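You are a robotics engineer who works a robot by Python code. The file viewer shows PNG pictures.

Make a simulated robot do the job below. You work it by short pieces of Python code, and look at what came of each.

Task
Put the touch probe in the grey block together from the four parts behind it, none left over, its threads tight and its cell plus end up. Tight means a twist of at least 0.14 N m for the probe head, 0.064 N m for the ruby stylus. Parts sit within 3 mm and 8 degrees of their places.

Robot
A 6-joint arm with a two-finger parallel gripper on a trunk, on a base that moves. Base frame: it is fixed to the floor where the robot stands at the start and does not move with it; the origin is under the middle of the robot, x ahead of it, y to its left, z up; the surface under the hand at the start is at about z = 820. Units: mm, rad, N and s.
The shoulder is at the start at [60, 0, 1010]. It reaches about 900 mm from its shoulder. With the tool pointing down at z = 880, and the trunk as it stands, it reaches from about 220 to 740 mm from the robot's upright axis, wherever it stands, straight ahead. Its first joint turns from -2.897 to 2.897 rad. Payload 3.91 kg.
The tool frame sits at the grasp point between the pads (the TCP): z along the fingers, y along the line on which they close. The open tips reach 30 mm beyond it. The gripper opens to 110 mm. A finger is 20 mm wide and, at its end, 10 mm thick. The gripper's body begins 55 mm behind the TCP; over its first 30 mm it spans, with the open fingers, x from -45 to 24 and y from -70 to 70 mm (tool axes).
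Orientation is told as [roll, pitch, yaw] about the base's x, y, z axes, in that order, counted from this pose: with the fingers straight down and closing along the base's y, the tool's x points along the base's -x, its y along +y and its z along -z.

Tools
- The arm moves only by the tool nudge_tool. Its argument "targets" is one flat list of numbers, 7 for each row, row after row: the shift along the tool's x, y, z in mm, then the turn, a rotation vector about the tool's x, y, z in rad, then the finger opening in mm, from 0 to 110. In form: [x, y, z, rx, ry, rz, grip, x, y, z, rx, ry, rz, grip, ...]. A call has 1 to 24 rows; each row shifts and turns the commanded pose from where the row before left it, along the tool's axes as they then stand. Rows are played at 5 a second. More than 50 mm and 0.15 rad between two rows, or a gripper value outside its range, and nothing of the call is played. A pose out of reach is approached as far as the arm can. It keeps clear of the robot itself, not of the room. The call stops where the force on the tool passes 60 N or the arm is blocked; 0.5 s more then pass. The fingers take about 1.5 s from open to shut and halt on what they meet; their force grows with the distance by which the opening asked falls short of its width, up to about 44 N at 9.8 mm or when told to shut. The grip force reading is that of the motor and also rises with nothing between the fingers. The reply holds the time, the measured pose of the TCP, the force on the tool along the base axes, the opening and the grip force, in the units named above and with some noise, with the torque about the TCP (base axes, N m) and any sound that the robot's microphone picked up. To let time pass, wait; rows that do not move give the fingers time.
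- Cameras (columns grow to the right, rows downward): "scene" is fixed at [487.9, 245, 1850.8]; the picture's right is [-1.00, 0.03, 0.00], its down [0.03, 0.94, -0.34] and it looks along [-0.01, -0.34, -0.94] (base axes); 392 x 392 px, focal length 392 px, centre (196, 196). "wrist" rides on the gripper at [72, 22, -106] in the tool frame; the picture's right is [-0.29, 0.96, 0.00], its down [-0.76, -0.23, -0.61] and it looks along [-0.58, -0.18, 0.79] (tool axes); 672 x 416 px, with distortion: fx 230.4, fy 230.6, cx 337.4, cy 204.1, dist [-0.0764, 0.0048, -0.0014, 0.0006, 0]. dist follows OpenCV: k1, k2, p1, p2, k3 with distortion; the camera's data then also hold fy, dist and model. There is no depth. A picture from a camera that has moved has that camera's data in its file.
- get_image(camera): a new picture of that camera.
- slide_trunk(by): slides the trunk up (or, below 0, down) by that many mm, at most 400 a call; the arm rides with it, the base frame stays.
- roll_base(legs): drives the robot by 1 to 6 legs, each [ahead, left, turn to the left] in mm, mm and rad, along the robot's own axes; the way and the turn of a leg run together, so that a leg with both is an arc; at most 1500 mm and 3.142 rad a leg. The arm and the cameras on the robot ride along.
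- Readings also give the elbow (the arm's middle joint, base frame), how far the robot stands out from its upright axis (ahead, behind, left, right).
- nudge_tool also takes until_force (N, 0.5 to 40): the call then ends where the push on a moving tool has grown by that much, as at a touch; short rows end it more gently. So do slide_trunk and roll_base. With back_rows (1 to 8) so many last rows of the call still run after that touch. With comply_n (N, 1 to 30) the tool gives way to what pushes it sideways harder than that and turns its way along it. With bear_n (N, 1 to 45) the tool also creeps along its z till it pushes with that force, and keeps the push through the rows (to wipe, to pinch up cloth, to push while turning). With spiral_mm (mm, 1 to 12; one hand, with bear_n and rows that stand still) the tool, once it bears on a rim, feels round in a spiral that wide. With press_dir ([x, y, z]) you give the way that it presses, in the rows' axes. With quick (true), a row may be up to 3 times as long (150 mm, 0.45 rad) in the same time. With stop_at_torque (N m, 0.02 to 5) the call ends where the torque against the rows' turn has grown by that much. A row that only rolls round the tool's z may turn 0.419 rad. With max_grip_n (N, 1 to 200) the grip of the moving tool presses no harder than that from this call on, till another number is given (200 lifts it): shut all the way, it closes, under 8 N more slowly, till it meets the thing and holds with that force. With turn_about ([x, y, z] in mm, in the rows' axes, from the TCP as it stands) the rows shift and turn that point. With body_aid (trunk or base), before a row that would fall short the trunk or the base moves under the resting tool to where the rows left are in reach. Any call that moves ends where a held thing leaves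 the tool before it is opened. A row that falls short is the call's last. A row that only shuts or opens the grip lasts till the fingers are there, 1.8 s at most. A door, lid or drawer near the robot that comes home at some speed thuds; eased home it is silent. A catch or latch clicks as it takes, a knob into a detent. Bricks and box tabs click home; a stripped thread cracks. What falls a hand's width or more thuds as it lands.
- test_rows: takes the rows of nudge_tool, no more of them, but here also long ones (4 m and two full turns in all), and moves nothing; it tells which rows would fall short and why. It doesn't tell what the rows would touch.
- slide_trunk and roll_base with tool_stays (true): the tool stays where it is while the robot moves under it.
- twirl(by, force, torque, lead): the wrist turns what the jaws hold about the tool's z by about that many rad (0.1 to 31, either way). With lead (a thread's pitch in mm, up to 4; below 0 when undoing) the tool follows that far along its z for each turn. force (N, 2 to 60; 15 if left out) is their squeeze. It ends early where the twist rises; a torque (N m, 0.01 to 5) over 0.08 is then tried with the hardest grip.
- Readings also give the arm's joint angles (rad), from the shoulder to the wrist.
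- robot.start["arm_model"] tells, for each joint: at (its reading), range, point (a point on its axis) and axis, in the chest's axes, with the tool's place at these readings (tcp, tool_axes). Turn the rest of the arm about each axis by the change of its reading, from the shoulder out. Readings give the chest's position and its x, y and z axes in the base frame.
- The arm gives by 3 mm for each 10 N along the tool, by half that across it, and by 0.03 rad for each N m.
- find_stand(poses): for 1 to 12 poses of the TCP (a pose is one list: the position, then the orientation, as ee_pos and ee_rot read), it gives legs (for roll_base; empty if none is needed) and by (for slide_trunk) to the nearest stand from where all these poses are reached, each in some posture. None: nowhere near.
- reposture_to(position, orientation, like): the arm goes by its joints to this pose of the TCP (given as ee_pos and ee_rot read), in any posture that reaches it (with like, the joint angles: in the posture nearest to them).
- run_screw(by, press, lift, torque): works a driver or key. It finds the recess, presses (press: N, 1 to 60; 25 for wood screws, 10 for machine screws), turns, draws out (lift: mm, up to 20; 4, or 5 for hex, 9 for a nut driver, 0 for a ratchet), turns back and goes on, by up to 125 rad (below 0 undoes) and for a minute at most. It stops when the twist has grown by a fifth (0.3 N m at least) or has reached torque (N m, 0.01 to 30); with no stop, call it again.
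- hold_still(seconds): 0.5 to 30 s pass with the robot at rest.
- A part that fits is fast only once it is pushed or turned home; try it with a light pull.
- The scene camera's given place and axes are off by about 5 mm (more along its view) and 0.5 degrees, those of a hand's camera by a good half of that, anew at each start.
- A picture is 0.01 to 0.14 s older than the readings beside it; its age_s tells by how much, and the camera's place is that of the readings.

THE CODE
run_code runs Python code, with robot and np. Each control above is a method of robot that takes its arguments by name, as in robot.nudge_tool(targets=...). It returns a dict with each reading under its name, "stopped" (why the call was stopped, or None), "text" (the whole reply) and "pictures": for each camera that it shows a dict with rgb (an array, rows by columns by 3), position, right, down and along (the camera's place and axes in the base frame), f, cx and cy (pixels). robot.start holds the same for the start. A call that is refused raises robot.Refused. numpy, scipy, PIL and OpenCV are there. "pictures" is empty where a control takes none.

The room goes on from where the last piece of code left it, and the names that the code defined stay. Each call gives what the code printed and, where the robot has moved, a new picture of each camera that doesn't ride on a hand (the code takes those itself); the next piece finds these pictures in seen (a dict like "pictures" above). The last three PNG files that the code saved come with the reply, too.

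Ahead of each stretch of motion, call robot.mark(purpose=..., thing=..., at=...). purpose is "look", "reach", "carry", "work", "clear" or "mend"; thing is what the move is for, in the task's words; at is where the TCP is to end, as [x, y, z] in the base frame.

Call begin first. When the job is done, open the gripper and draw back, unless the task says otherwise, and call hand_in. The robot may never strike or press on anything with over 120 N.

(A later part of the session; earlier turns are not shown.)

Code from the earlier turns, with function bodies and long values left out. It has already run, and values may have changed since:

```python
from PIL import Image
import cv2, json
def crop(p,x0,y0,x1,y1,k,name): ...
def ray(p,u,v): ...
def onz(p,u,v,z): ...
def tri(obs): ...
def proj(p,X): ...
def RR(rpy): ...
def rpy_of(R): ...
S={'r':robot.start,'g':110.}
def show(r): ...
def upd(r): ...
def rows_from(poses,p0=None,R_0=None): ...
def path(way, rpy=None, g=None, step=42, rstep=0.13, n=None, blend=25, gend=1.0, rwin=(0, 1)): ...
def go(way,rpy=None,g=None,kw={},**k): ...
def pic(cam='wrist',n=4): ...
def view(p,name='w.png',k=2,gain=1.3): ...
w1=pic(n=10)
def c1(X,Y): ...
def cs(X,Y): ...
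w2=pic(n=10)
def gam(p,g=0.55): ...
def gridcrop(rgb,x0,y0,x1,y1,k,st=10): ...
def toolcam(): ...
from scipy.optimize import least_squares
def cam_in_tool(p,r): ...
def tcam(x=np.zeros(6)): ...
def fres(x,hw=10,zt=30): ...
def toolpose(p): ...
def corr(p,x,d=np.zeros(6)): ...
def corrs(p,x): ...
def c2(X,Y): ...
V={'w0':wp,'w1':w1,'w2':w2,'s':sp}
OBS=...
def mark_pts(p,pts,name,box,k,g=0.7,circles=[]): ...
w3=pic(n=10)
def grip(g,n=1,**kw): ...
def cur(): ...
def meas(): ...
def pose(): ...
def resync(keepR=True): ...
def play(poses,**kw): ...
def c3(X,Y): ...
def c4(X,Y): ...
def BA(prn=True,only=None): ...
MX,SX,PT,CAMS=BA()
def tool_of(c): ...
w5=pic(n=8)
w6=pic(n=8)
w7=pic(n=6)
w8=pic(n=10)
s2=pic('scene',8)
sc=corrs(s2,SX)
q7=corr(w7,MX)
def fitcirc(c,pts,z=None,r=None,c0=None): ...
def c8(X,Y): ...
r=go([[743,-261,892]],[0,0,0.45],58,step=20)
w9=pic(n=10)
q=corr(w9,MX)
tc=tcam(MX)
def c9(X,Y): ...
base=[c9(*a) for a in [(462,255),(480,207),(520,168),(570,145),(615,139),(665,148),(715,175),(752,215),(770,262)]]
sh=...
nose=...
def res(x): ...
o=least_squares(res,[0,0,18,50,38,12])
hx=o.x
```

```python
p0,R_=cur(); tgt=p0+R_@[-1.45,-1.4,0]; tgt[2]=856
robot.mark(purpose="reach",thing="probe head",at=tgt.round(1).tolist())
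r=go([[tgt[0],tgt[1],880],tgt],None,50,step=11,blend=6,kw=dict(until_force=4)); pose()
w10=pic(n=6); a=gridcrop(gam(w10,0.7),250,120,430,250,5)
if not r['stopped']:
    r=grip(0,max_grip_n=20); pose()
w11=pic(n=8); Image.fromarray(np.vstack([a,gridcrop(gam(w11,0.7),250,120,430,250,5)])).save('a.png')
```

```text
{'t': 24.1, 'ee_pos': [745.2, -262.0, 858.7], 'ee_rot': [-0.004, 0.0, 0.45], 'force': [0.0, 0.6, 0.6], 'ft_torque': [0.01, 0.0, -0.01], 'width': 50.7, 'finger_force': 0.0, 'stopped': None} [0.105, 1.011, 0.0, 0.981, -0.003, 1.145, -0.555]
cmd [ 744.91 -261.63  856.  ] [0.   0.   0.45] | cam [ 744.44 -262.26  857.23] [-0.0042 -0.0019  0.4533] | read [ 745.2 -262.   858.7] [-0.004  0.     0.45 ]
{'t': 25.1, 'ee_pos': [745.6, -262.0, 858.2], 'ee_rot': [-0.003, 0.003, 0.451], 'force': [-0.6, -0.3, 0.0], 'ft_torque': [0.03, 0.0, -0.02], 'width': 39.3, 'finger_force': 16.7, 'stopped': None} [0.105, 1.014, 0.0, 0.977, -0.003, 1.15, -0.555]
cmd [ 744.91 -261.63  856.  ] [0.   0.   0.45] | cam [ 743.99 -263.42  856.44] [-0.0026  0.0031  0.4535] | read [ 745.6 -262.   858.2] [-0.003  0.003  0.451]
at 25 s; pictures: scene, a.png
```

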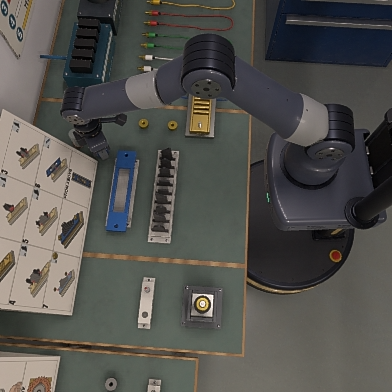

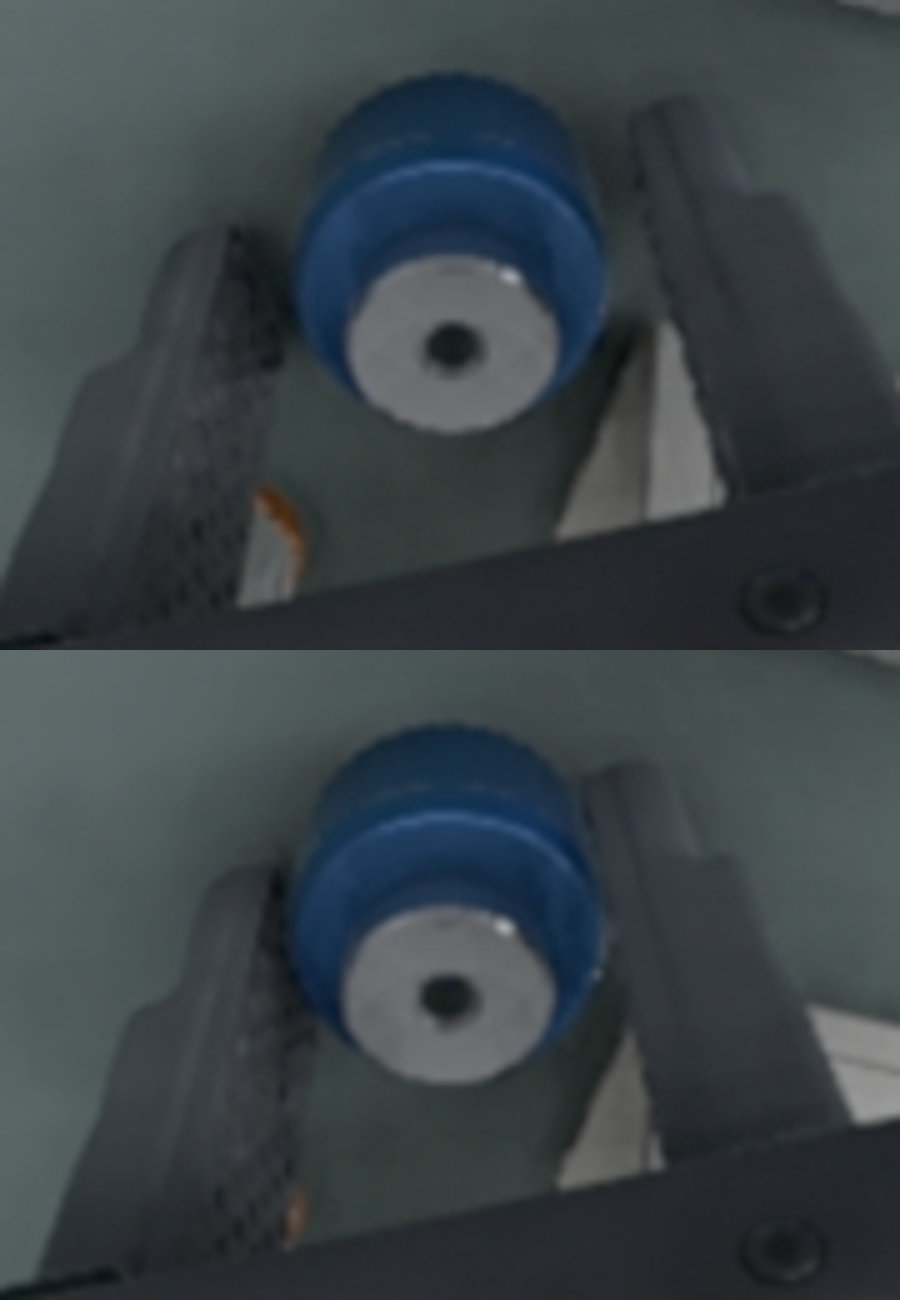

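```python
from scipy.ndimage import map_coordinates, gaussian_filter
def edgepts(p,c,ctr,rad,angs,w=2.5,ch=None):
    img=p['rgb'].astype(float); out=[]
    for a in angs:
        e=np.array([np.cos(a),np.sin(a),0]); u0,u1=proj(c,[np.array(ctr)+rad*e,np.array(ctr)+(rad+1)*e])
        t=proj(c,[np.array(ctr)+rad*np.array([np.cos(a+d),np.sin(a+d),0]) for d in (-.02,.02)]); t=t[1]-t[0]; t/=np.linalg.norm(t)
        n=np.array([t[1],-t[0]]); n*=np.sign(n@(u1-u0))
        s=np.arange(-w,w+.01,0.1)
        pr=np.mean([[map_coordinates(img[:,:,k],[u0[1]+s*n[1]+o*t[1]-.5,u0[0]+s*n[0]+o*t[0]-.5],order=3) for k in range(3)] for o in (-.7,0,.7)],axis=0)
        if ch is not None: gr=np.gradient(np.array(ch)@pr)
        else: gr=np.linalg.norm(np.gradient(pr,axis=1),axis=0)
        i=np.argmax(gr)
        if 0<i<len(s)-1: out.append(u0+s[i]*n)
    return out
def drawpts(p,pts,box,k,name=None,g=0.7):
    im=np.ascontiguousarray(gridcrop(gam(p,g),*box,k))
    for u in pts: cv2.circle(im,(int(round((u[0]-box[0])*k)),int(round((u[1]-box[1])*k))),2,(255,0,0),-1)
    if name: Image.fromarray(im).save(name)
    return im
D=np.deg2rad
ims=[]
for p,zt in ((w9,72.2),(w10,37.5),(w11,37.3)):
    c0=[-1.45,-1.4] if p is w9 else [0,0.2]
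    eb=edgepts(p,tc,c0+[zt],19.6,D(np.arange(-50,85,8)),w=3,ch=[1,0.3,-1.])
    es=edgepts(p,tc,c0+[zt-25],19.6,D(np.r_[np.arange(-125,-70,8),np.arange(105,150,8)]),w=3,ch=[1,0.3,-1.])
    en=edgepts(p,tc,c0+[zt-34.6],12.4,D(np.arange(0,360,12)),w=3,ch=[-1,0,0])
    eh=edgepts(p,tc,c0+[zt-34.6],3,D(np.arange(0,360,30)),w=2.5,ch=[1,1,1])
    def res(x,fix=None):
        out=[]
        for pts,z,r_ in ((eb,x[7],x[2]),(es,x[3],x[2]),(en,x[4],x[5]),(eh,x[4],x[6])):
            out+=[np.linalg.norm(onz(tc,u,v,z)[:2]-x[:2])-r_ for u,v in pts]
        out.append(10*(x[7]-zt) if fix is None else 10*(x[2]-fix))
        return out
    for fix in (None,20):
        o=least_squares(res,[0,0,19.6,zt-25,zt-34,12,3,zt],loss='soft_l1',f_scale=0.2,args=(fix,)); print(fix,o.x.round(2),np.median(np.abs(o.fun)).round(2))
    ims.append(drawpts(p,eb+es+en+eh,(295,115,385,215),5))
Image.fromarray(np.hstack(ims)).save('a.png')
```

```text
None [-0.44 -1.08 18.56 45.84 35.8  11.91  3.4  72.2 ] 0.13
20 [-5.6  -2.64 20.   57.13 46.09 12.77  3.65 84.73] 0.13
None [ 0.17  0.69 18.68 11.55  1.93 11.96  3.07 37.5 ] 0.13
20 [-4.34 -0.57 20.   19.37  8.82 12.71  3.26 46.2 ] 0.14
None [ 0.1   0.13 18.86 11.96  2.03 12.02  3.19 37.3 ] 0.13
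20 [-3.46 -0.89 20.   18.32  7.48 12.63  3.36 43.89] 0.13
at 25 s; pictures: a.png
```

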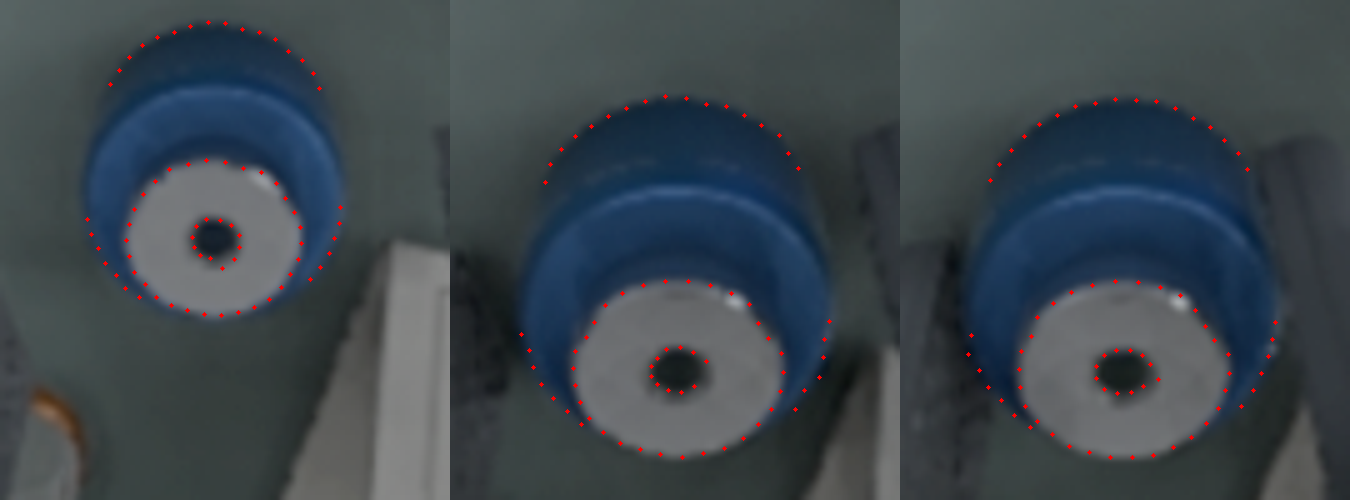

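```python
p0,R_=cur()
robot.mark(purpose="carry",thing="probe head",at=[474,178,978])
r=go([[p0[0],p0[1],900],[715,-235,995],[490,155,1005],[474,178,978]],None,0,blend=45,step=44); pose()
w12=pic(n=10); view(w12); q=corr(w12,MX)
mark_pts(q,[PT[k] for k in ('ps1','ps2','ps3','ps4','sqTL')],'a.png',(250,40,430,230),6,circles=[([473.5,177.8,920],14),([473.5,177.8,912],20)]);
```

```text
{'t': 29.3, 'ee_pos': [473.2, 177.0, 978.7], 'ee_rot': [0.0, 0.0, 0.451], 'force': [-0.1, -0.4, -0.4], 'ft_torque': [0.0, -0.03, -0.04], 'width': 39.0, 'finger_force': 21.3, 'stopped': None} [-0.876, 0.609, 0.0, 1.307, 0.0, 1.225, 0.424]
cmd [474. 178. 978.] [0.   0.   0.45] | cam [472.52 176.12 978.59] [0.0002 0.0014 0.4535] | read [473.2 177.  978.7] [0.    0.    0.451]
at 29 s; pictures: scene, w.png, a.png
```

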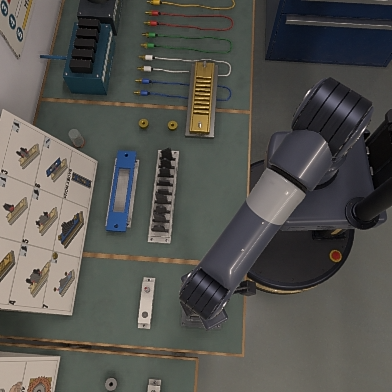

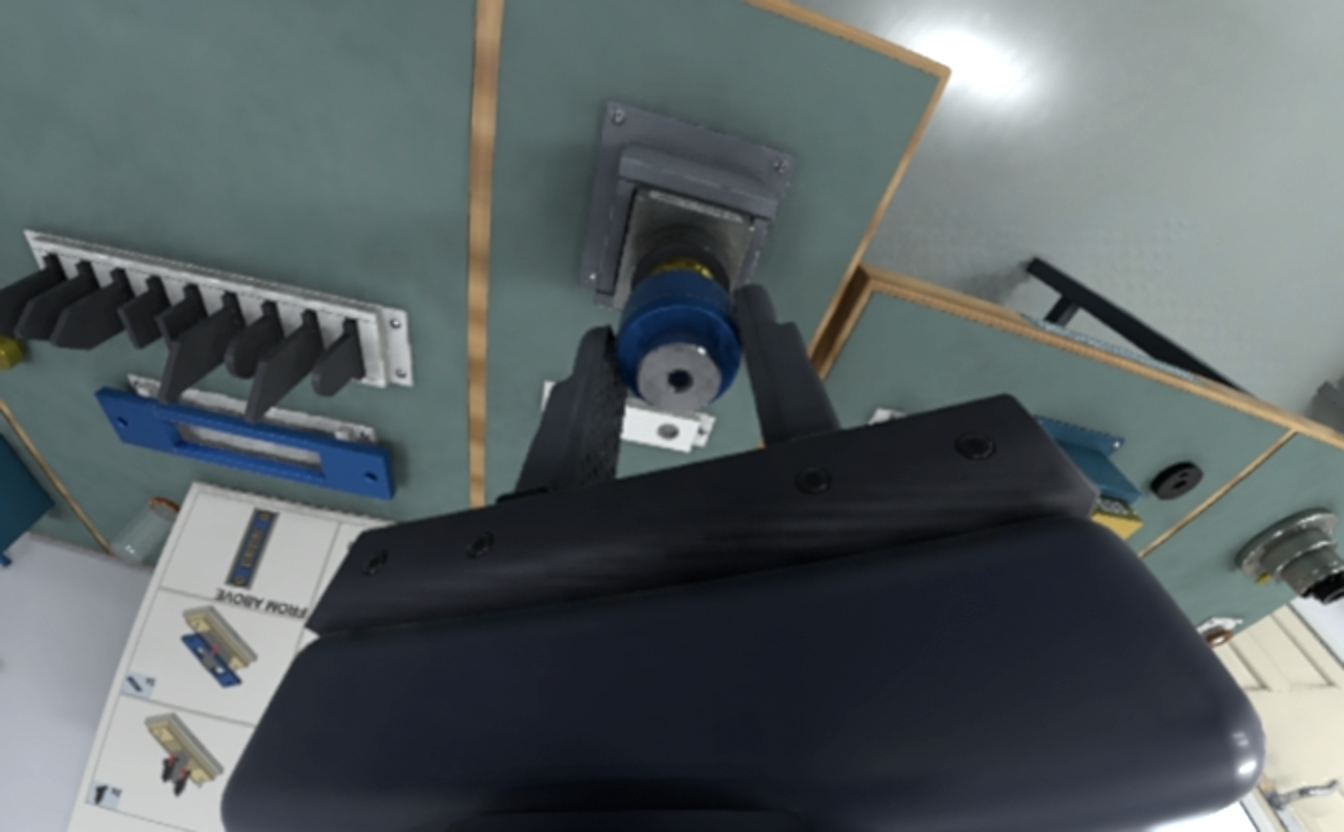

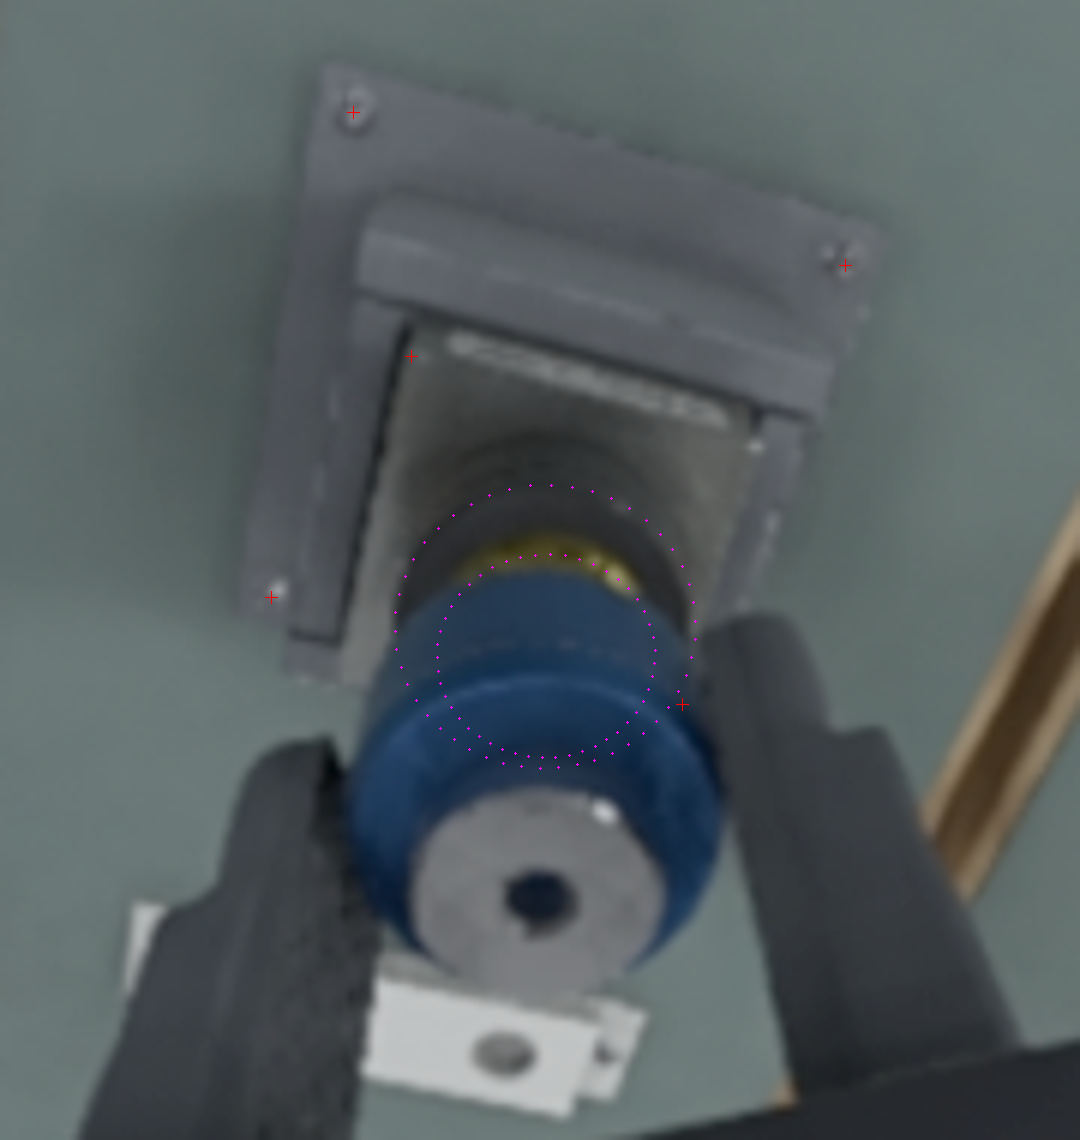

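```python
def c12(X,Y): return (250+X/6,40+Y/6)
def c6(X,Y): return (250+X/7,70+Y/7)
V.update(w6=w6,w7=w7,w12=w12,w5=w5)
OBS['ps3']['w12']=c12(355,107); OBS['ps4']['w12']=c12(843,258); OBS['ps1']['w12']=c12(275,594); OBS['scR']['w12']=c12(604,1053)
OBS['rs1']['w12']=(395/2,323/2); OBS['rs2']['w12']=(401/2,373/2); OBS['tabTR']['w12']=c12(648,1011); OBS['stripBR']['w12']=c12(571,1117)
OBS['sqTL']['w12']=c12(408,353)
OBS['ps3']['w6']=c6(285,47); OBS['ps4']['w6']=(744/2,118/2); OBS['ps2']['w6']=c6(912,490); OBS['scR']['w6']=c6(1008,905); OBS['pin']['w6']=(1034/2,349/2); OBS['rs1']['w6']=(491/2,405/2); OBS['sqTL']['w6']=c6(390,265); OBS['bore']['w6']=c6(627,510); OBS['ruby']['w6']=(672/2,461/2)
OBS['ruby']['w7']=(1005/2,235/2); OBS['scL']['w7']=(912/2,215/2); OBS['rs1']['w7']=(721/2,183/2); OBS['rs2']['w7']=(729/2,254/2); OBS['ring1']['w7']=(1277/2,267/2); OBS['ring2']['w7']=(1304/2,330/2); OBS['ps1']['w7']=(956/2,5/2); OBS['head']['w7']=(397/2,512/2)
OBS['sqTL']['w5']=c4(345,217); OBS['ps2']['w5']=c4(938,435); OBS['scR']['w5']=c4(1037,880); OBS['tabTR']['w5']=c4(1068,812)
OBS['hole']={'w6':c6(889,948),'w12':c12(504,1055),'w7':(1070/2,196/2)}
MX,SX,PT,CAMS=BA(only=['bore','ruby','hole','sqTL','ps1','ps2','ps3','ps4','stripBR','stripTR','cell'])
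tc=tcam(MX)
for k in CAMS:
    if k!='s': t,R=tool_of(CAMS[k]); print(k,t.round(2),rpy_of(R).round(4),'bore in tool',(R.T@(PT['bore']-t)).round(2))
print('plate centre',np.mean([PT[k] for k in ('ps1','ps2','ps3','ps4')],axis=0))
print('nose',onz(tc,*c12(540,899),2.0), onz(tc,250+448/5,120+345/5,2.0), onz(tc,*c4(628,605),17.5))
```

```text
mount [-0.9396 -1.4812 -0.6961  0.0031 -0.0056 -0.0004  9.3149 29.9541  1.1605] [0.6181 0.3851 1.1004 0.0022 0.0026 0.0017 0.1461 0.6772 0.2977]
scene [ 1.9814 -5.0453 -9.3231  0.0077 -0.0012 -0.0014]
cell [614.4 193.1 849.6] [1.2 0.5 2.4] {'w1': [0.8, 0.7], 'w2': [-0.1, 0.1], 's': [-0.2, -0.1], 'w3': [-0.2, -0.4]}
ruby [609.3 133.4 871.6] [0.7 0.4 1.4] {'w1': [0.0, 0.2], 'w2': [-0.2, -0.2], 's': [-0.1, 0.1], 'w6': [0.3, 0.0], 'w7': [-0.1, -0.0]}
bore [473.6 177.8 918.8] [0.6 0.4 1.4] {'w1': [-0.1, -0.2], 'w0': [-0.3, 0.5], 's': [0.1, -0.3], 'w4': [0.5, -0.3], 'w6': [-0.1, 0.5]}
ps1 [511.6 130.6 823.6] [0.7 0.4 1.4] {'w1': [0.6, -0.3], 'w0': [0.1, -0.3], 'w2': [-0.1, 0.2], 's': [-0.6, 0.3], 'w12': [-0.6, -0.1], 'w7': [-0.0, -0.1]}
ps2 [520.9 215.6 825.3] [0.7 0.4 1.5] {'w1': [-0.3, 0.7], 'w2': [0.5, -0.3], 's': [0.0, -0.0], 'w4': [-0.1, 0.4], 'w6': [-0.3, -0.7], 'w5': [-0.1, 0.1]}
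stripTR [603.3 214.6 831.8] [1.  0.4 2.1] {'w1': [0.3, -0.5], 'w2': [-0.0, -0.1], 'w3': [0.0, 0.3], 'w4': [-0.5, 0.0]}
stripBR [632.  211.4 833.5] [1.4 0.5 2.4] {'w1': [0.2, -0.3], 'w2': [0.1, 0.1], 'w12': [-0.6, 0.1]}
ps3 [425.2 138.9 824.2] [0.7 0.5 1.8] {'w4': [0.4, 0.7], 'w0': [0.0, -1.0], 's': [0.3, -0.0], 'w12': [-0.3, 0.2], 'w6': [-0.1, -0.4]}
ps4 [434.3 224.4 825.2] [0.7 0.5 2. ] {'w4': [-0.4, -0.2], 'w0': [-0.1, -0.1], 's': [-0.0, -0.1], 'w12': [0.1, 0.1], 'w6': [0.3, 0.1]}
sqTL [446.7 155.3 888. ] [0.6 0.4 1.5] {'w4': [-0.1, 0.2], 'w1': [0.0, 0.1], 'w12': [0.5, -0.4], 'w6': [-0.3, 0.1], 'w5': [0.1, 0.1]}
hole [614.6 192.8 832.8] [0.9 0.6 1.6] {'w6': [0.0, 0.1], 'w12': [0.0, -0.1], 'w7': [0.0, 0.0]}
w0 [ 391.78  -66.73 1173.93] [-0.0005 -0.0016  0.0003] bore in tool [-81.45 244.63 255.17]
w1 [ 545.03  163.82 1000.13] [ 0.0029  0.0028 -0.004 ] bore in tool [71.3  13.46 81.6 ]
w2 [608.91 194.56 900.47] [-0.0034 -0.0013  0.003 ] bore in tool [135.38 -16.41 -18.43]
w3 [615.31 193.76 865.61] [0.0012 0.0018 0.0018] bore in tool [141.88 -15.63 -52.93]
w4 [471.75 177.76 972.7 ] [0.0044 0.0006 0.0006] bore in tool [-1.83 -0.2  53.92]
w6 [473.56 177.47 986.45] [-0.0024 -0.0022  0.0013] bore in tool [ 0.16  0.5  67.67]
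w7 [572.54 -22.24 986.45] [-0.0041 -0.0034  0.0039] bore in tool [ 98.45 200.7   66.53]
w12 [472.86 176.34 978.49] [-0.0001 -0.0004  0.4535] bore in tool [-1.24  1.02 59.72]
w5 [473.91 177.58 951.36] [0.0028 0.0015 0.0039] bore in tool [ 0.31  0.13 32.59]
plate centre [472.99026024 177.34322818 824.57153008]
nose [0.01639292 0.36846622 2.        ] [0.62923771 0.31284898 2.        ] [-0.38741513  0.18536736 17.5       ]
at 29 s; pictures: none, as the robot has not moved
```

```python
p0,R_=cur(); d=R_@[-1.2,0.85,0]
robot.mark(purpose="carry",thing="probe head",at=[474.7,179.3,953])
P=[(p0+d*min(1,(i+1)/2)-[0,0,z],R_,0) for i,z in enumerate([4,8,12,16,19,21,22.5,24,25.5,27,28.5,30,31.5,33])]
AX=(p0+d)[:2].copy(); print(AX)
r=play(P,until_force=3); print(r['text']); pose()
w13=pic(n=8); crop(gam(w13,0.6),260,80,420,220,7,'a.png')
```

```text
[474.71081582 179.28733868]
{'t': 31.9, 'ee_pos': [474.6, 178.9, 954.6], 'ee_rot': [0.0, 0.0, 0.451], 'force': [-0.1, 0.9, -0.5], 'ft_torque': [-0.03, 0.0, 0.0], 'width': 39.0, 'finger_force': 21.2, 'stopped': "stopped in row 11: the force on the tool changed by as much as was asked; the commanded pose now lies on the row's line, as far along as the tool got"} [-0.874, 0.642, 0.0, 1.332, 0.0, 1.168, 0.422]
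t: 31.9 | stopped in row 11: the force on the tool changed by as much as was asked; the commanded pose now lies on the row's line, as far along as the tool got
t: 31.9
ee_pos: [474.6, 178.9, 954.6]
ee_rot: [0.0, 0.0, 0.451]
force: [-0.1, 0.9, -0.5]
ft_torque: [-0.03, 0.0, 0.0]
width: 39.0
finger_force: 21.2
joint angles: [-0.874, 0.642, 0.0, 1.332, 0.0, 1.168, 0.422]
elbow: [285.9, -50.6, 1320.1]
joints allow a turn about the tool's z of: [2.443, -3.316]
trunk travel left (down, up): [-450.0, 140.0]
robot x, y, heading: [99.1, -203.3, -0.002]
stands out: [430.0, 296.0, 440.0, 296.0]
chest position: [101.0, -199.1, 1009.9]
chest axes: [[1.0, 0.0001, -0.0005], [-0.0001, 1.0, -0.0014], [0.0005, 0.0014, 1.0]]
stopped in row 11: the force on the tool changed by as much as was asked; the commanded pose now lies on the row's line, as far along as the tool got
cmd [474.48 178.14 954.17] [0.   0.   0.45] | cam [474.36 177.38 953.75] [-0.0006 -0.0005  0.4515] | read [474.6 178.9 954.6] [0.    0.    0.451]
at 32 s; pictures: scene, a.png
```

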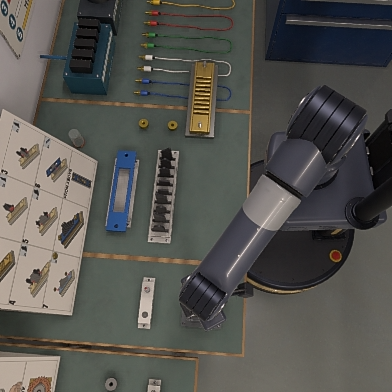

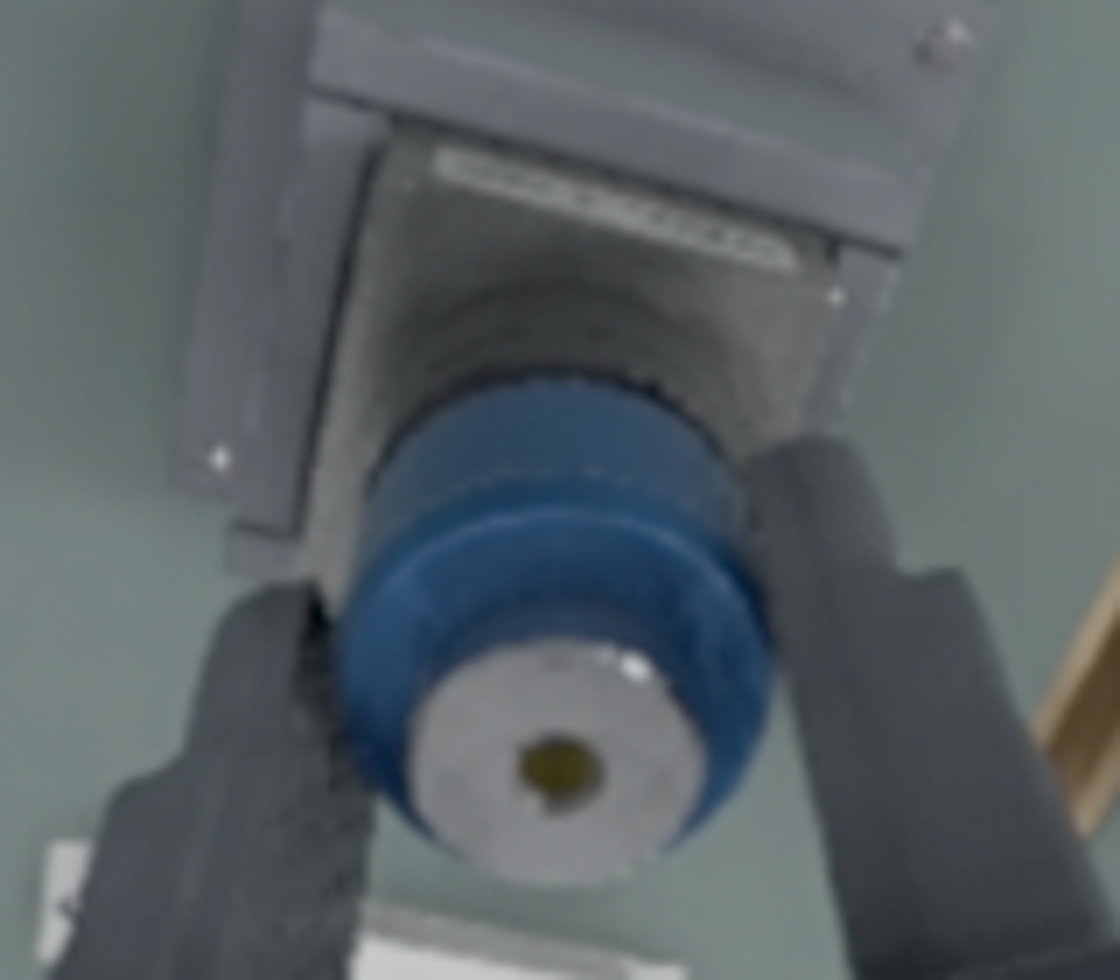

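```python
robot.mark(purpose="work",thing="probe head",at=[474.6,179,949])
r=upd(robot.twirl(by=14,force=15,torque=0.2,lead=1.5)); print(r['text'])
resync(keepR=False); pose(); S['g']=r['width']
w14=pic(n=8); crop(gam(w14,0.6),260,80,420,220,7,'a.png')
```

```text
t: 83.7
ee_pos: [474.0, 178.7, 953.7]
ee_rot: [-0.008, -0.008, -0.992]
force: [-0.2, 0.7, -0.8]
mean force: [0.12, 0.21, -0.16]
ft_torque: [0.0, -0.01, -0.01]
width: 60.4
finger_force: 0.0
joint angles: [-0.88, 0.648, 0.0, 1.328, -0.005, 1.173, 1.873]
elbow: [285.0, -50.0, 1317.6]
trunk travel left (down, up): [-450.0, 140.0]
robot x, y, heading: [99.1, -203.3, -0.002]
stands out: [434.0, 296.0, 476.0, 296.0]
chest position: [101.0, -199.1, 1009.8]
chest axes: [[1.0, 0.0001, -0.0005], [-0.0001, 1.0, -0.0013], [0.0005, 0.0013, 1.0]]
fingers rolled: 13.998
strokes: 6
cmd [474.04 177.99 952.88] [-0.0078 -0.008  -0.9911] | cam [474.09 177.28 952.05] [-0.0076 -0.008  -0.9903] | read [474.  178.7 953.7] [-0.008 -0.008 -0.992]
at 84 s; pictures: scene, a.png
```

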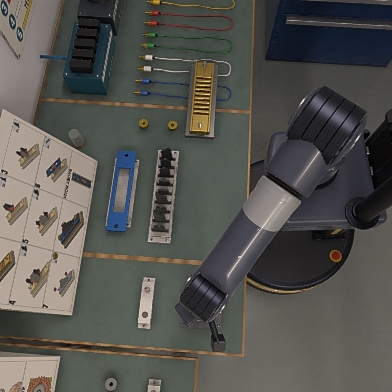

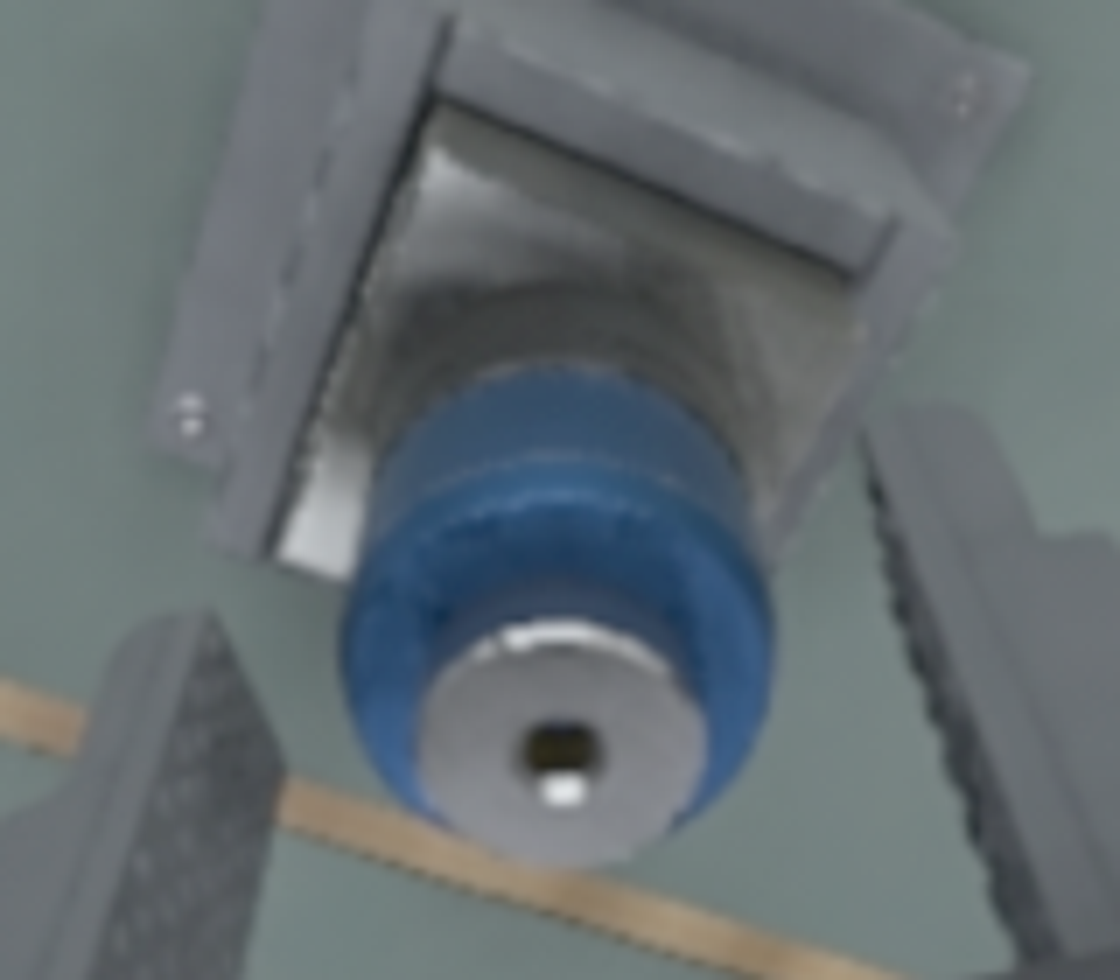

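```python
def nosefit(p,z0,c0=(0,0)):
    en=edgepts(p,tc,list(c0)+[z0],12,D(np.arange(0,360,10)),w=3,ch=[-1,0,0])
    o=least_squares(lambda x:[np.linalg.norm(onz(tc,u,v,x[2])[:2]-x[:2])-12 for u,v in en],[0,0,z0],loss='soft_l1',f_scale=0.15)
    return o.x.round(2)
print(nosefit(w11,2),nosefit(w13,2),nosefit(w14,5))
r=upd(robot.twirl(by=14,force=15,torque=0.2,lead=1.5)); print(r['text'])
resync(keepR=False); pose(); S['g']=r['width']
w15=pic(n=8); crop(gam(w15,0.6),260,80,420,220,7,'a.png'); print(nosefit(w15,6))
```

```text
[0.05 0.13 1.98] [-0.25 -0.07  2.45] [-0.    0.32  4.37]
t: 129.8
ee_pos: [474.3, 178.6, 953.6]
ee_rot: [-0.001, 0.01, 1.093]
force: [0.6, -0.3, -0.5]
mean force: [0.03, 0.14, -0.17]
ft_torque: [0.01, -0.05, 0.0]
width: 60.2
finger_force: 0.1
joint angles: [-0.878, 0.648, 0.0, 1.328, -0.003, 1.175, -0.213]
elbow: [285.0, -50.0, 1317.6]
trunk travel left (down, up): [-450.0, 140.0]
robot x, y, heading: [99.1, -203.3, -0.002]
stands out: [436.0, 296.0, 436.0, 296.0]
chest position: [101.0, -199.1, 1009.8]
chest axes: [[1.0, 0.0001, -0.0005], [-0.0001, 1.0, -0.0013], [0.0005, 0.0013, 1.0]]
fingers rolled: 7.173
strokes: 5
stopped: the twist at the wrist rose to the torque asked for
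cmd [474.27 178.04 953.79] [-0.0018  0.0097  1.0928] | cam [474.24 177.48 953.98] [-0.0026  0.0095  1.0926] | read [474.3 178.6 953.6] [-0.001  0.01   1.093]
[ 0.21 -0.52  5.54]
at 130 s; pictures: scene, a.png
```

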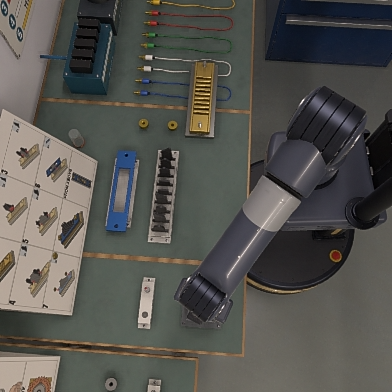

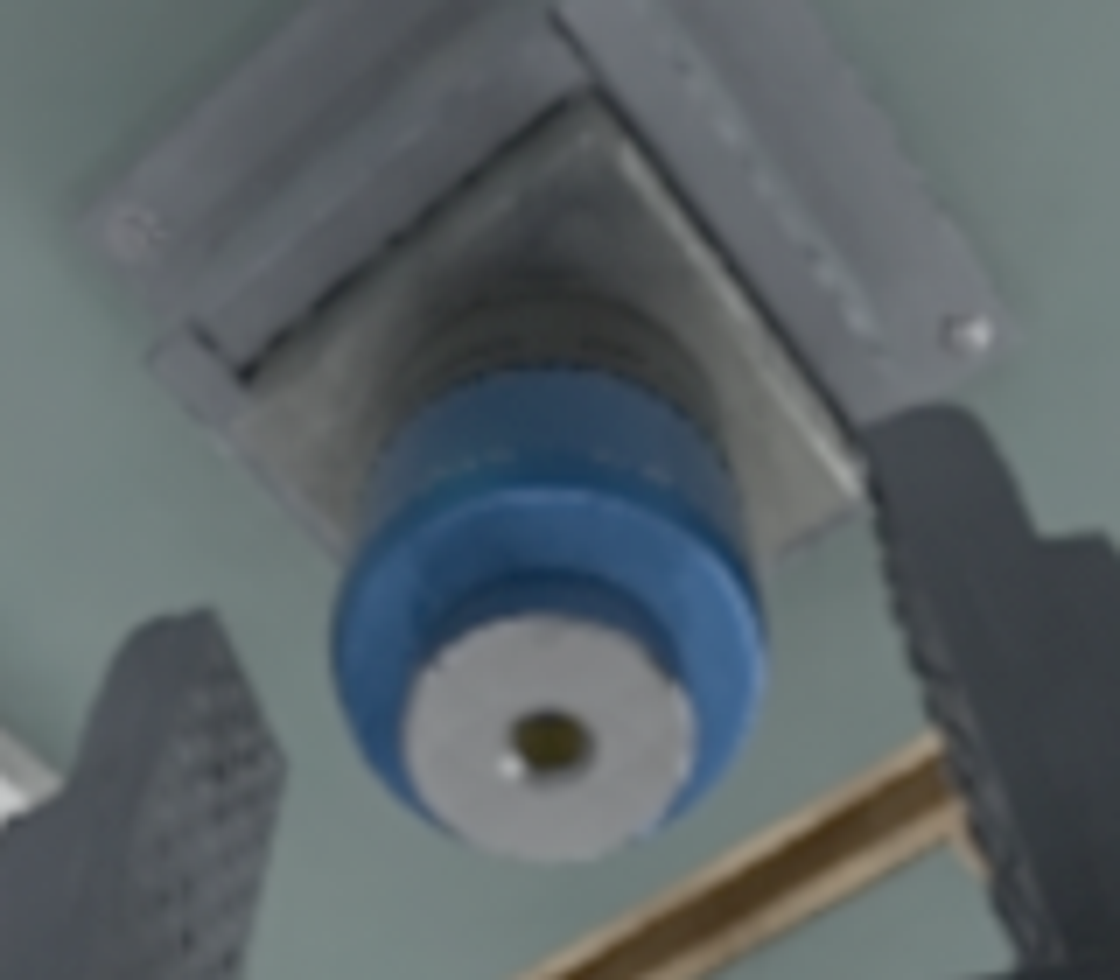

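```python
p0,R_=cur()
S['cmd']=(np.array([474.4,178.6,953.6]),RR([-0.0018,0.0097,1.093]))
robot.mark(purpose="reach",thing="ruby stylus",at=[609,133.7,905])
r=go([[474.4,178.6,1005],[600,137,990],[609,133.7,905]],[0,0,1.09],36,blend=35,step=40,gend=1.0); pose()
w16=pic(n=10); view(w16); q=corr(w16,MX)
mark_pts(q,[PT['ruby']],'a.png',(270,110,400,220),9,circles=[([608.5,133.4,833],6.3),([608.5,133.4,846],6.3)]);
```

```text
{'t': 132.2, 'ee_pos': [610.3, 134.1, 903.1], 'ee_rot': [0.002, 0.004, 1.094], 'force': [-0.6, 0.0, 0.2], 'ft_torque': [-0.01, -0.01, 0.03], 'width': 35.9, 'finger_force': 0.0, 'stopped': None} [-0.637, 0.878, 0.0, 1.084, 0.002, 1.182, -0.457]
cmd [609.  133.7 905. ] [0.   0.   1.09] | cam [609.98 132.66 904.39] [0.0017 0.0025 1.0946] | read [610.3 134.1 903.1] [0.002 0.004 1.094]
at 132 s; pictures: scene, w.png, a.png
```

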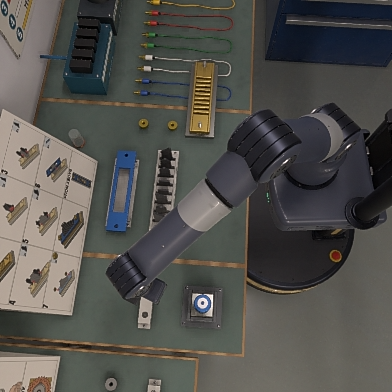

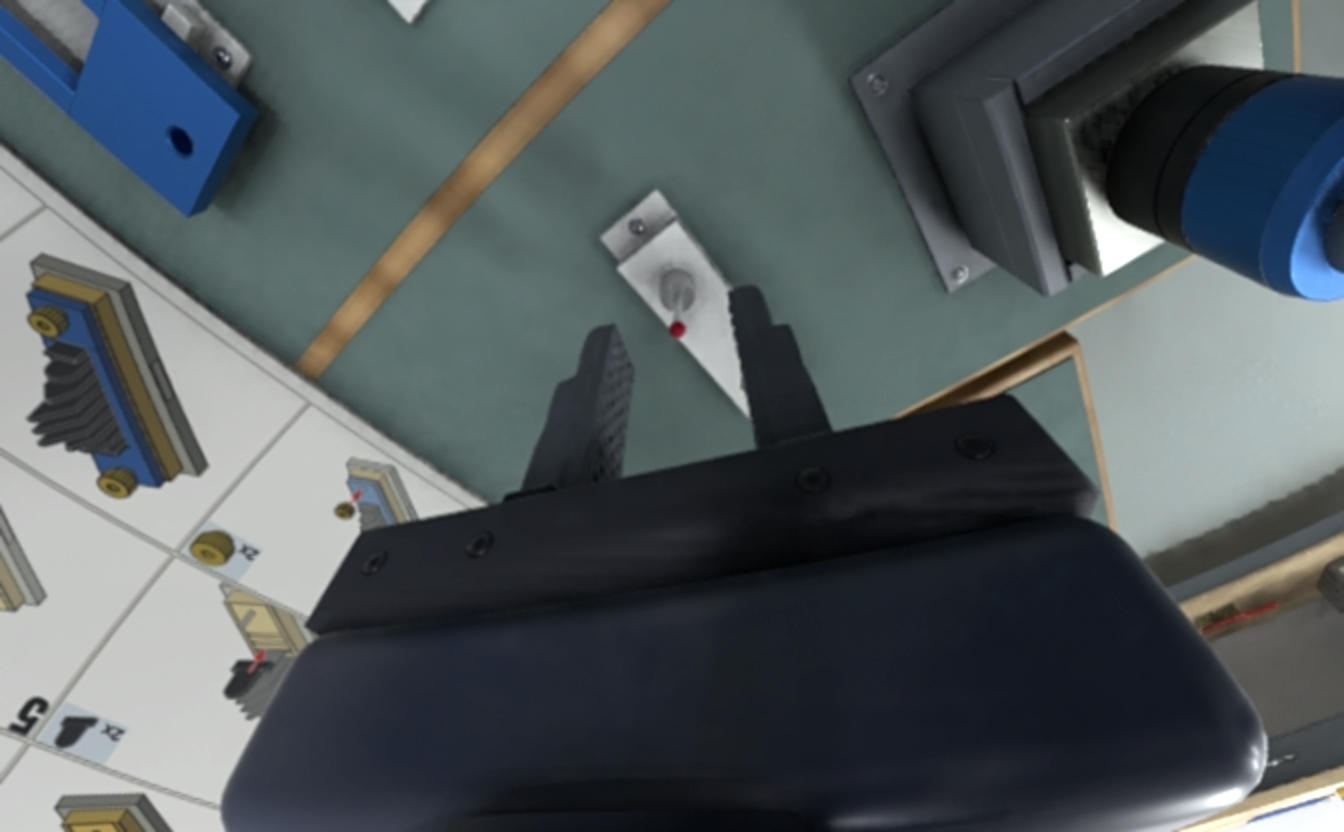

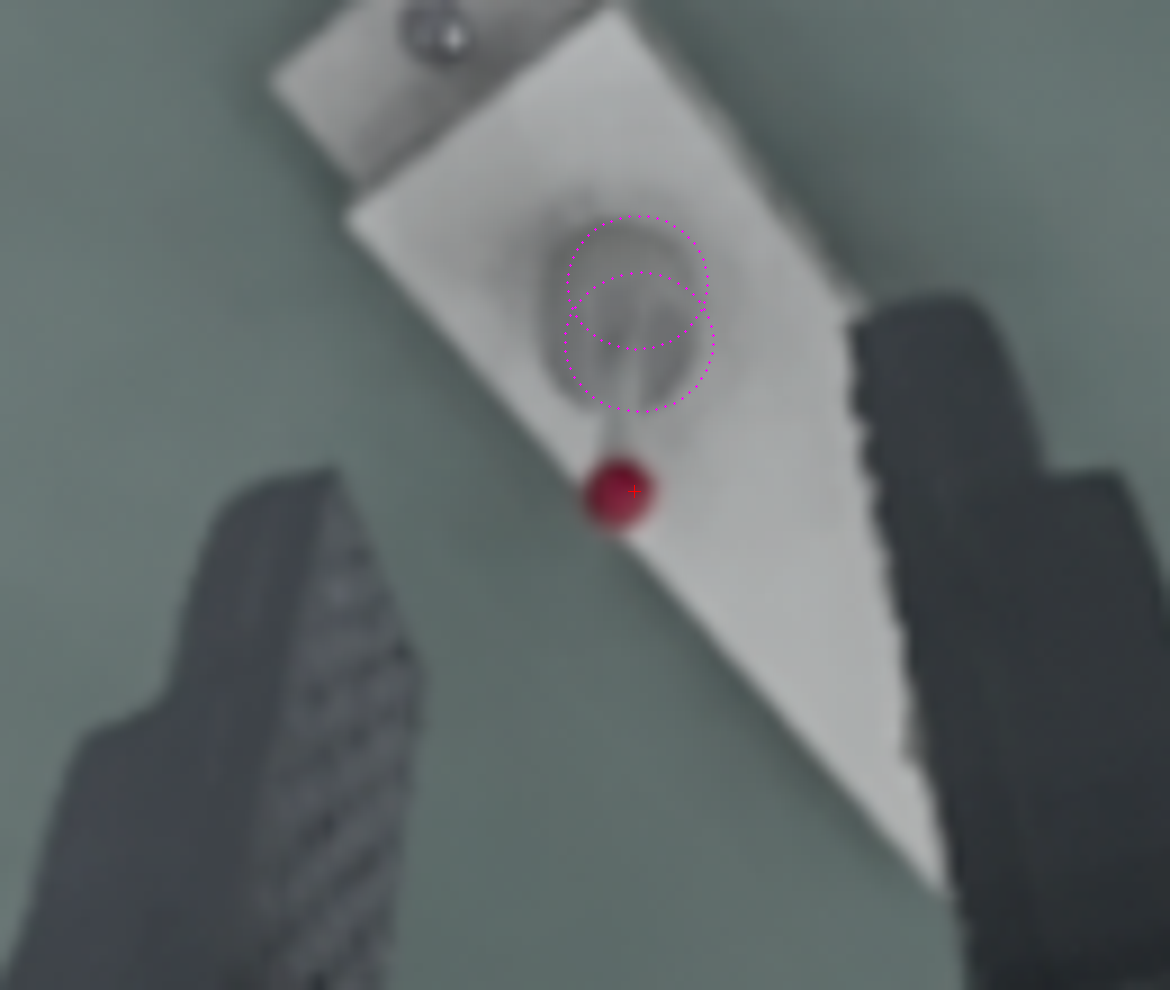

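```python
def redc(p,box):
    x0,y0,x1,y1=box; a=p['rgb'][y0:y1,x0:x1].astype(float); m=np.clip(a[...,0]-(a[...,1]+a[...,2])/2-8,0,None)
    yy,xx=np.mgrid[y0:y1,x0:x1]+.5; return np.array([(m*xx).sum(),(m*yy).sum()])/m.sum()
def c16(X,Y): return (270+X/9,110+Y/9)
V['w16']=w16
OBS['ruby']['w16']=tuple(redc(w16,(330,155,350,175))); OBS['ruby']['w2']=tuple(redc(w2,(248,180,268,200))); OBS['ruby']['w3']=tuple(redc(w3,(227,203,247,223))); OBS['ruby']['w1']=tuple(redc(w1,(322,172,338,188)))
OBS['scL']['w16']=c16(437,33); OBS['ps1']['w16']=(877/2,84/2); OBS['ps2']['w16']=(959/2,274/2); OBS['tabTL']['w16']=(657/2,189/2); OBS['stripTL']['w16']=c16(612,3)
MX,SX,PT,CAMS=BA(only=['bore','ruby','hole','scL','stripTL','tabTL','stripBR','stripTR'])
tc=tcam(MX)
t,R=tool_of(CAMS['w16']); print(t,rpy_of(R),'ruby in tool',R.T@(PT['ruby']-t))
print('base',fitcirc(tc,[c16(*a) for a in [(547,280),(560,245),(590,225),(625,220),(665,230),(695,260)]],z=t[2]-833,c0=[0,0,71,6.3]))
print('top',fitcirc(tc,[c16(*a) for a in [(543,345),(555,385),(590,412),(660,403),(690,372),(698,340)]],z=t[2]-845,c0=[0,0,59,6.3]))
crop(gam(w16,0.6),500,0,672,170,6,'a.png')
```

```text
mount [-1.0662 -1.3685 -0.2862  0.0042 -0.0062 -0.0003  9.2867 29.9224  1.0485] [0.5531 0.3761 1.0115 0.0021 0.0024 0.0017 0.1415 0.6769 0.2683]
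scene [ 1.8471 -4.9683 -9.1858  0.0075 -0.0017 -0.0017]
ruby [609.7 133.2 871.4] [0.6 0.4 1.1] {'w1': [-0.0, 0.0], 'w2': [-0.1, -0.1], 's': [-0.1, 0.1], 'w6': [0.3, 0.0], 'w7': [-0.1, -0.0], 'w16': [0.1, -0.2], 'w3': [0.1, 0.2]}
scL [607.2 107.3 823.4] [0.6 0.4 1.3] {'w1': [-0.2, 0.2], 'w2': [0.3, 0.1], 's': [0.3, -0.1], 'w7': [0.3, 0.1], 'w16': [0.0, -0.3]}
bore [473.8 177.7 918.4] [0.5 0.3 1.3] {'w1': [-0.1, -0.2], 'w0': [-0.3, 0.5], 's': [0.2, -0.3], 'w4': [0.4, -0.3], 'w6': [-0.1, 0.5]}
stripTR [604.  214.5 831.1] [0.9 0.4 2. ] {'w1': [0.4, -0.5], 'w2': [-0.0, -0.1], 'w3': [0.0, 0.3], 'w4': [-0.5, 0.0]}
stripBR [632.6 211.3 833. ] [1.3 0.5 2.3] {'w1': [0.3, -0.3], 'w2': [0.1, 0.0], 'w12': [-0.6, 0.1]}
stripTL [593.2 115.  830.7] [0.6 0.4 1.3] {'w1': [-0.4, 0.1], 'w2': [0.1, -0.1], 'w16': [0.0, 0.1]}
tabTL [591.6 103.  822.9] [0.6 0.4 1.3] {'w1': [-0.1, 0.3], 'w2': [-0.0, -0.4], 's': [-0.2, -0.1], 'w16': [-0.0, 0.1]}
hole [615.  192.6 832.5] [0.8 0.5 1.4] {'w6': [0.0, 0.1], 'w12': [0.0, -0.1], 'w7': [0.0, 0.0]}
[609.68067122 132.99402976 903.96171636] [0.00185806 0.0019218  1.09414027] ruby in tool [-0.28881904  0.05494443 32.54805463]
base (array([-0.76,  0.04, 71.  ,  7.11]), np.float64(0.2))
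top (array([-0.14, -0.18, 59.  ,  6.6 ]), np.float64(0.15))
at 132 s; pictures: a.png
```

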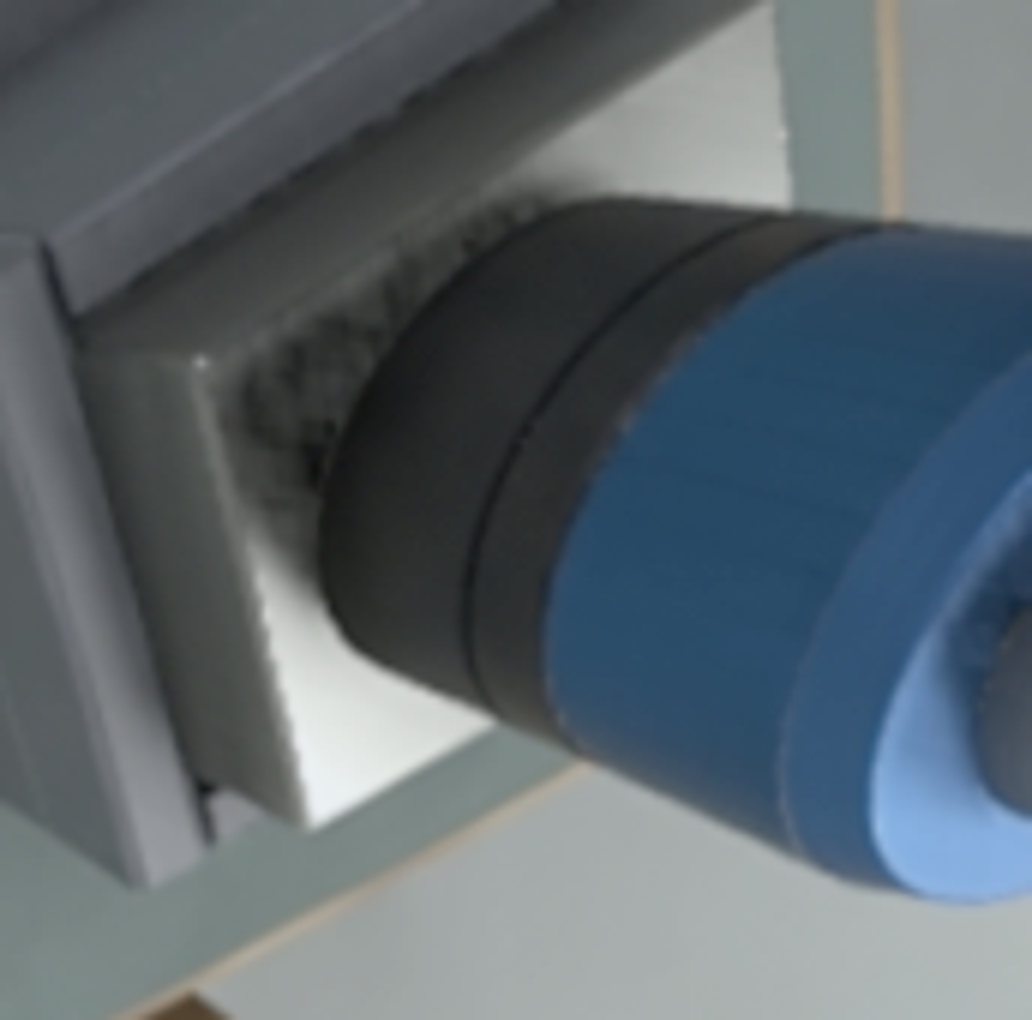

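```python
p0,R_=cur(); tgt=p0+R_@[-0.3,0,0]+[0,0,-40.2]
robot.mark(purpose="reach",thing="ruby stylus",at=[609.5,133.3,864])
r=go([tgt],None,24,step=11,kw=dict(until_force=4)); pose()
w17=pic(n=6); a=gridcrop(gam(w17,0.7),280,130,400,220,7)
if not r['stopped']:
    r=grip(0,max_grip_n=20); pose()
w18=pic(n=8); Image.fromarray(np.vstack([a,gridcrop(gam(w18,0.7),280,130,400,220,7)])).save('a.png')
for p in (w17,w18):
    u=redc(p,(328,195,352,222)); print(u,onz(tc,*u,-7.6))
```

```text
{'t': 134.7, 'ee_pos': [609.4, 133.9, 863.5], 'ee_rot': [0.0, -0.002, 1.094], 'force': [-0.3, 0.5, 0.1], 'ft_torque': [-0.02, -0.01, -0.02], 'width': 24.3, 'finger_force': 0.1, 'stopped': None} [-0.637, 0.932, 0.0, 1.119, 0.002, 1.087, -0.457]
cmd [609.14 133.97 864.8 ] [0.   0.   1.09] | cam [610.11 134.22 863.44] [-0.0013 -0.0015  1.0953] | read [609.4 133.9 863.5] [-0.    -0.002  1.094]
{'t': 135.9, 'ee_pos': [609.7, 133.6, 863.9], 'ee_rot': [0.0, 0.002, 1.095], 'force': [-0.4, 0.3, 0.7], 'ft_torque': [0.02, -0.02, 0.02], 'width': 12.5, 'finger_force': 17.1, 'stopped': None} [-0.637, 0.932, 0.0, 1.117, 0.0, 1.093, -0.456]
cmd [609.14 133.97 864.8 ] [0.   0.   1.09] | cam [610.81 133.85 862.89] [-0.0015  0.0005  1.0939] | read [609.7 133.6 863.9] [0.    0.002 1.095]
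[338.24165954 201.54790419] [-0.67276368 -0.84046345 -7.6       ]
[339.74385633 200.6342155 ] [-0.31769892  0.10664007 -7.6       ]
at 136 s; pictures: scene, a.png
```

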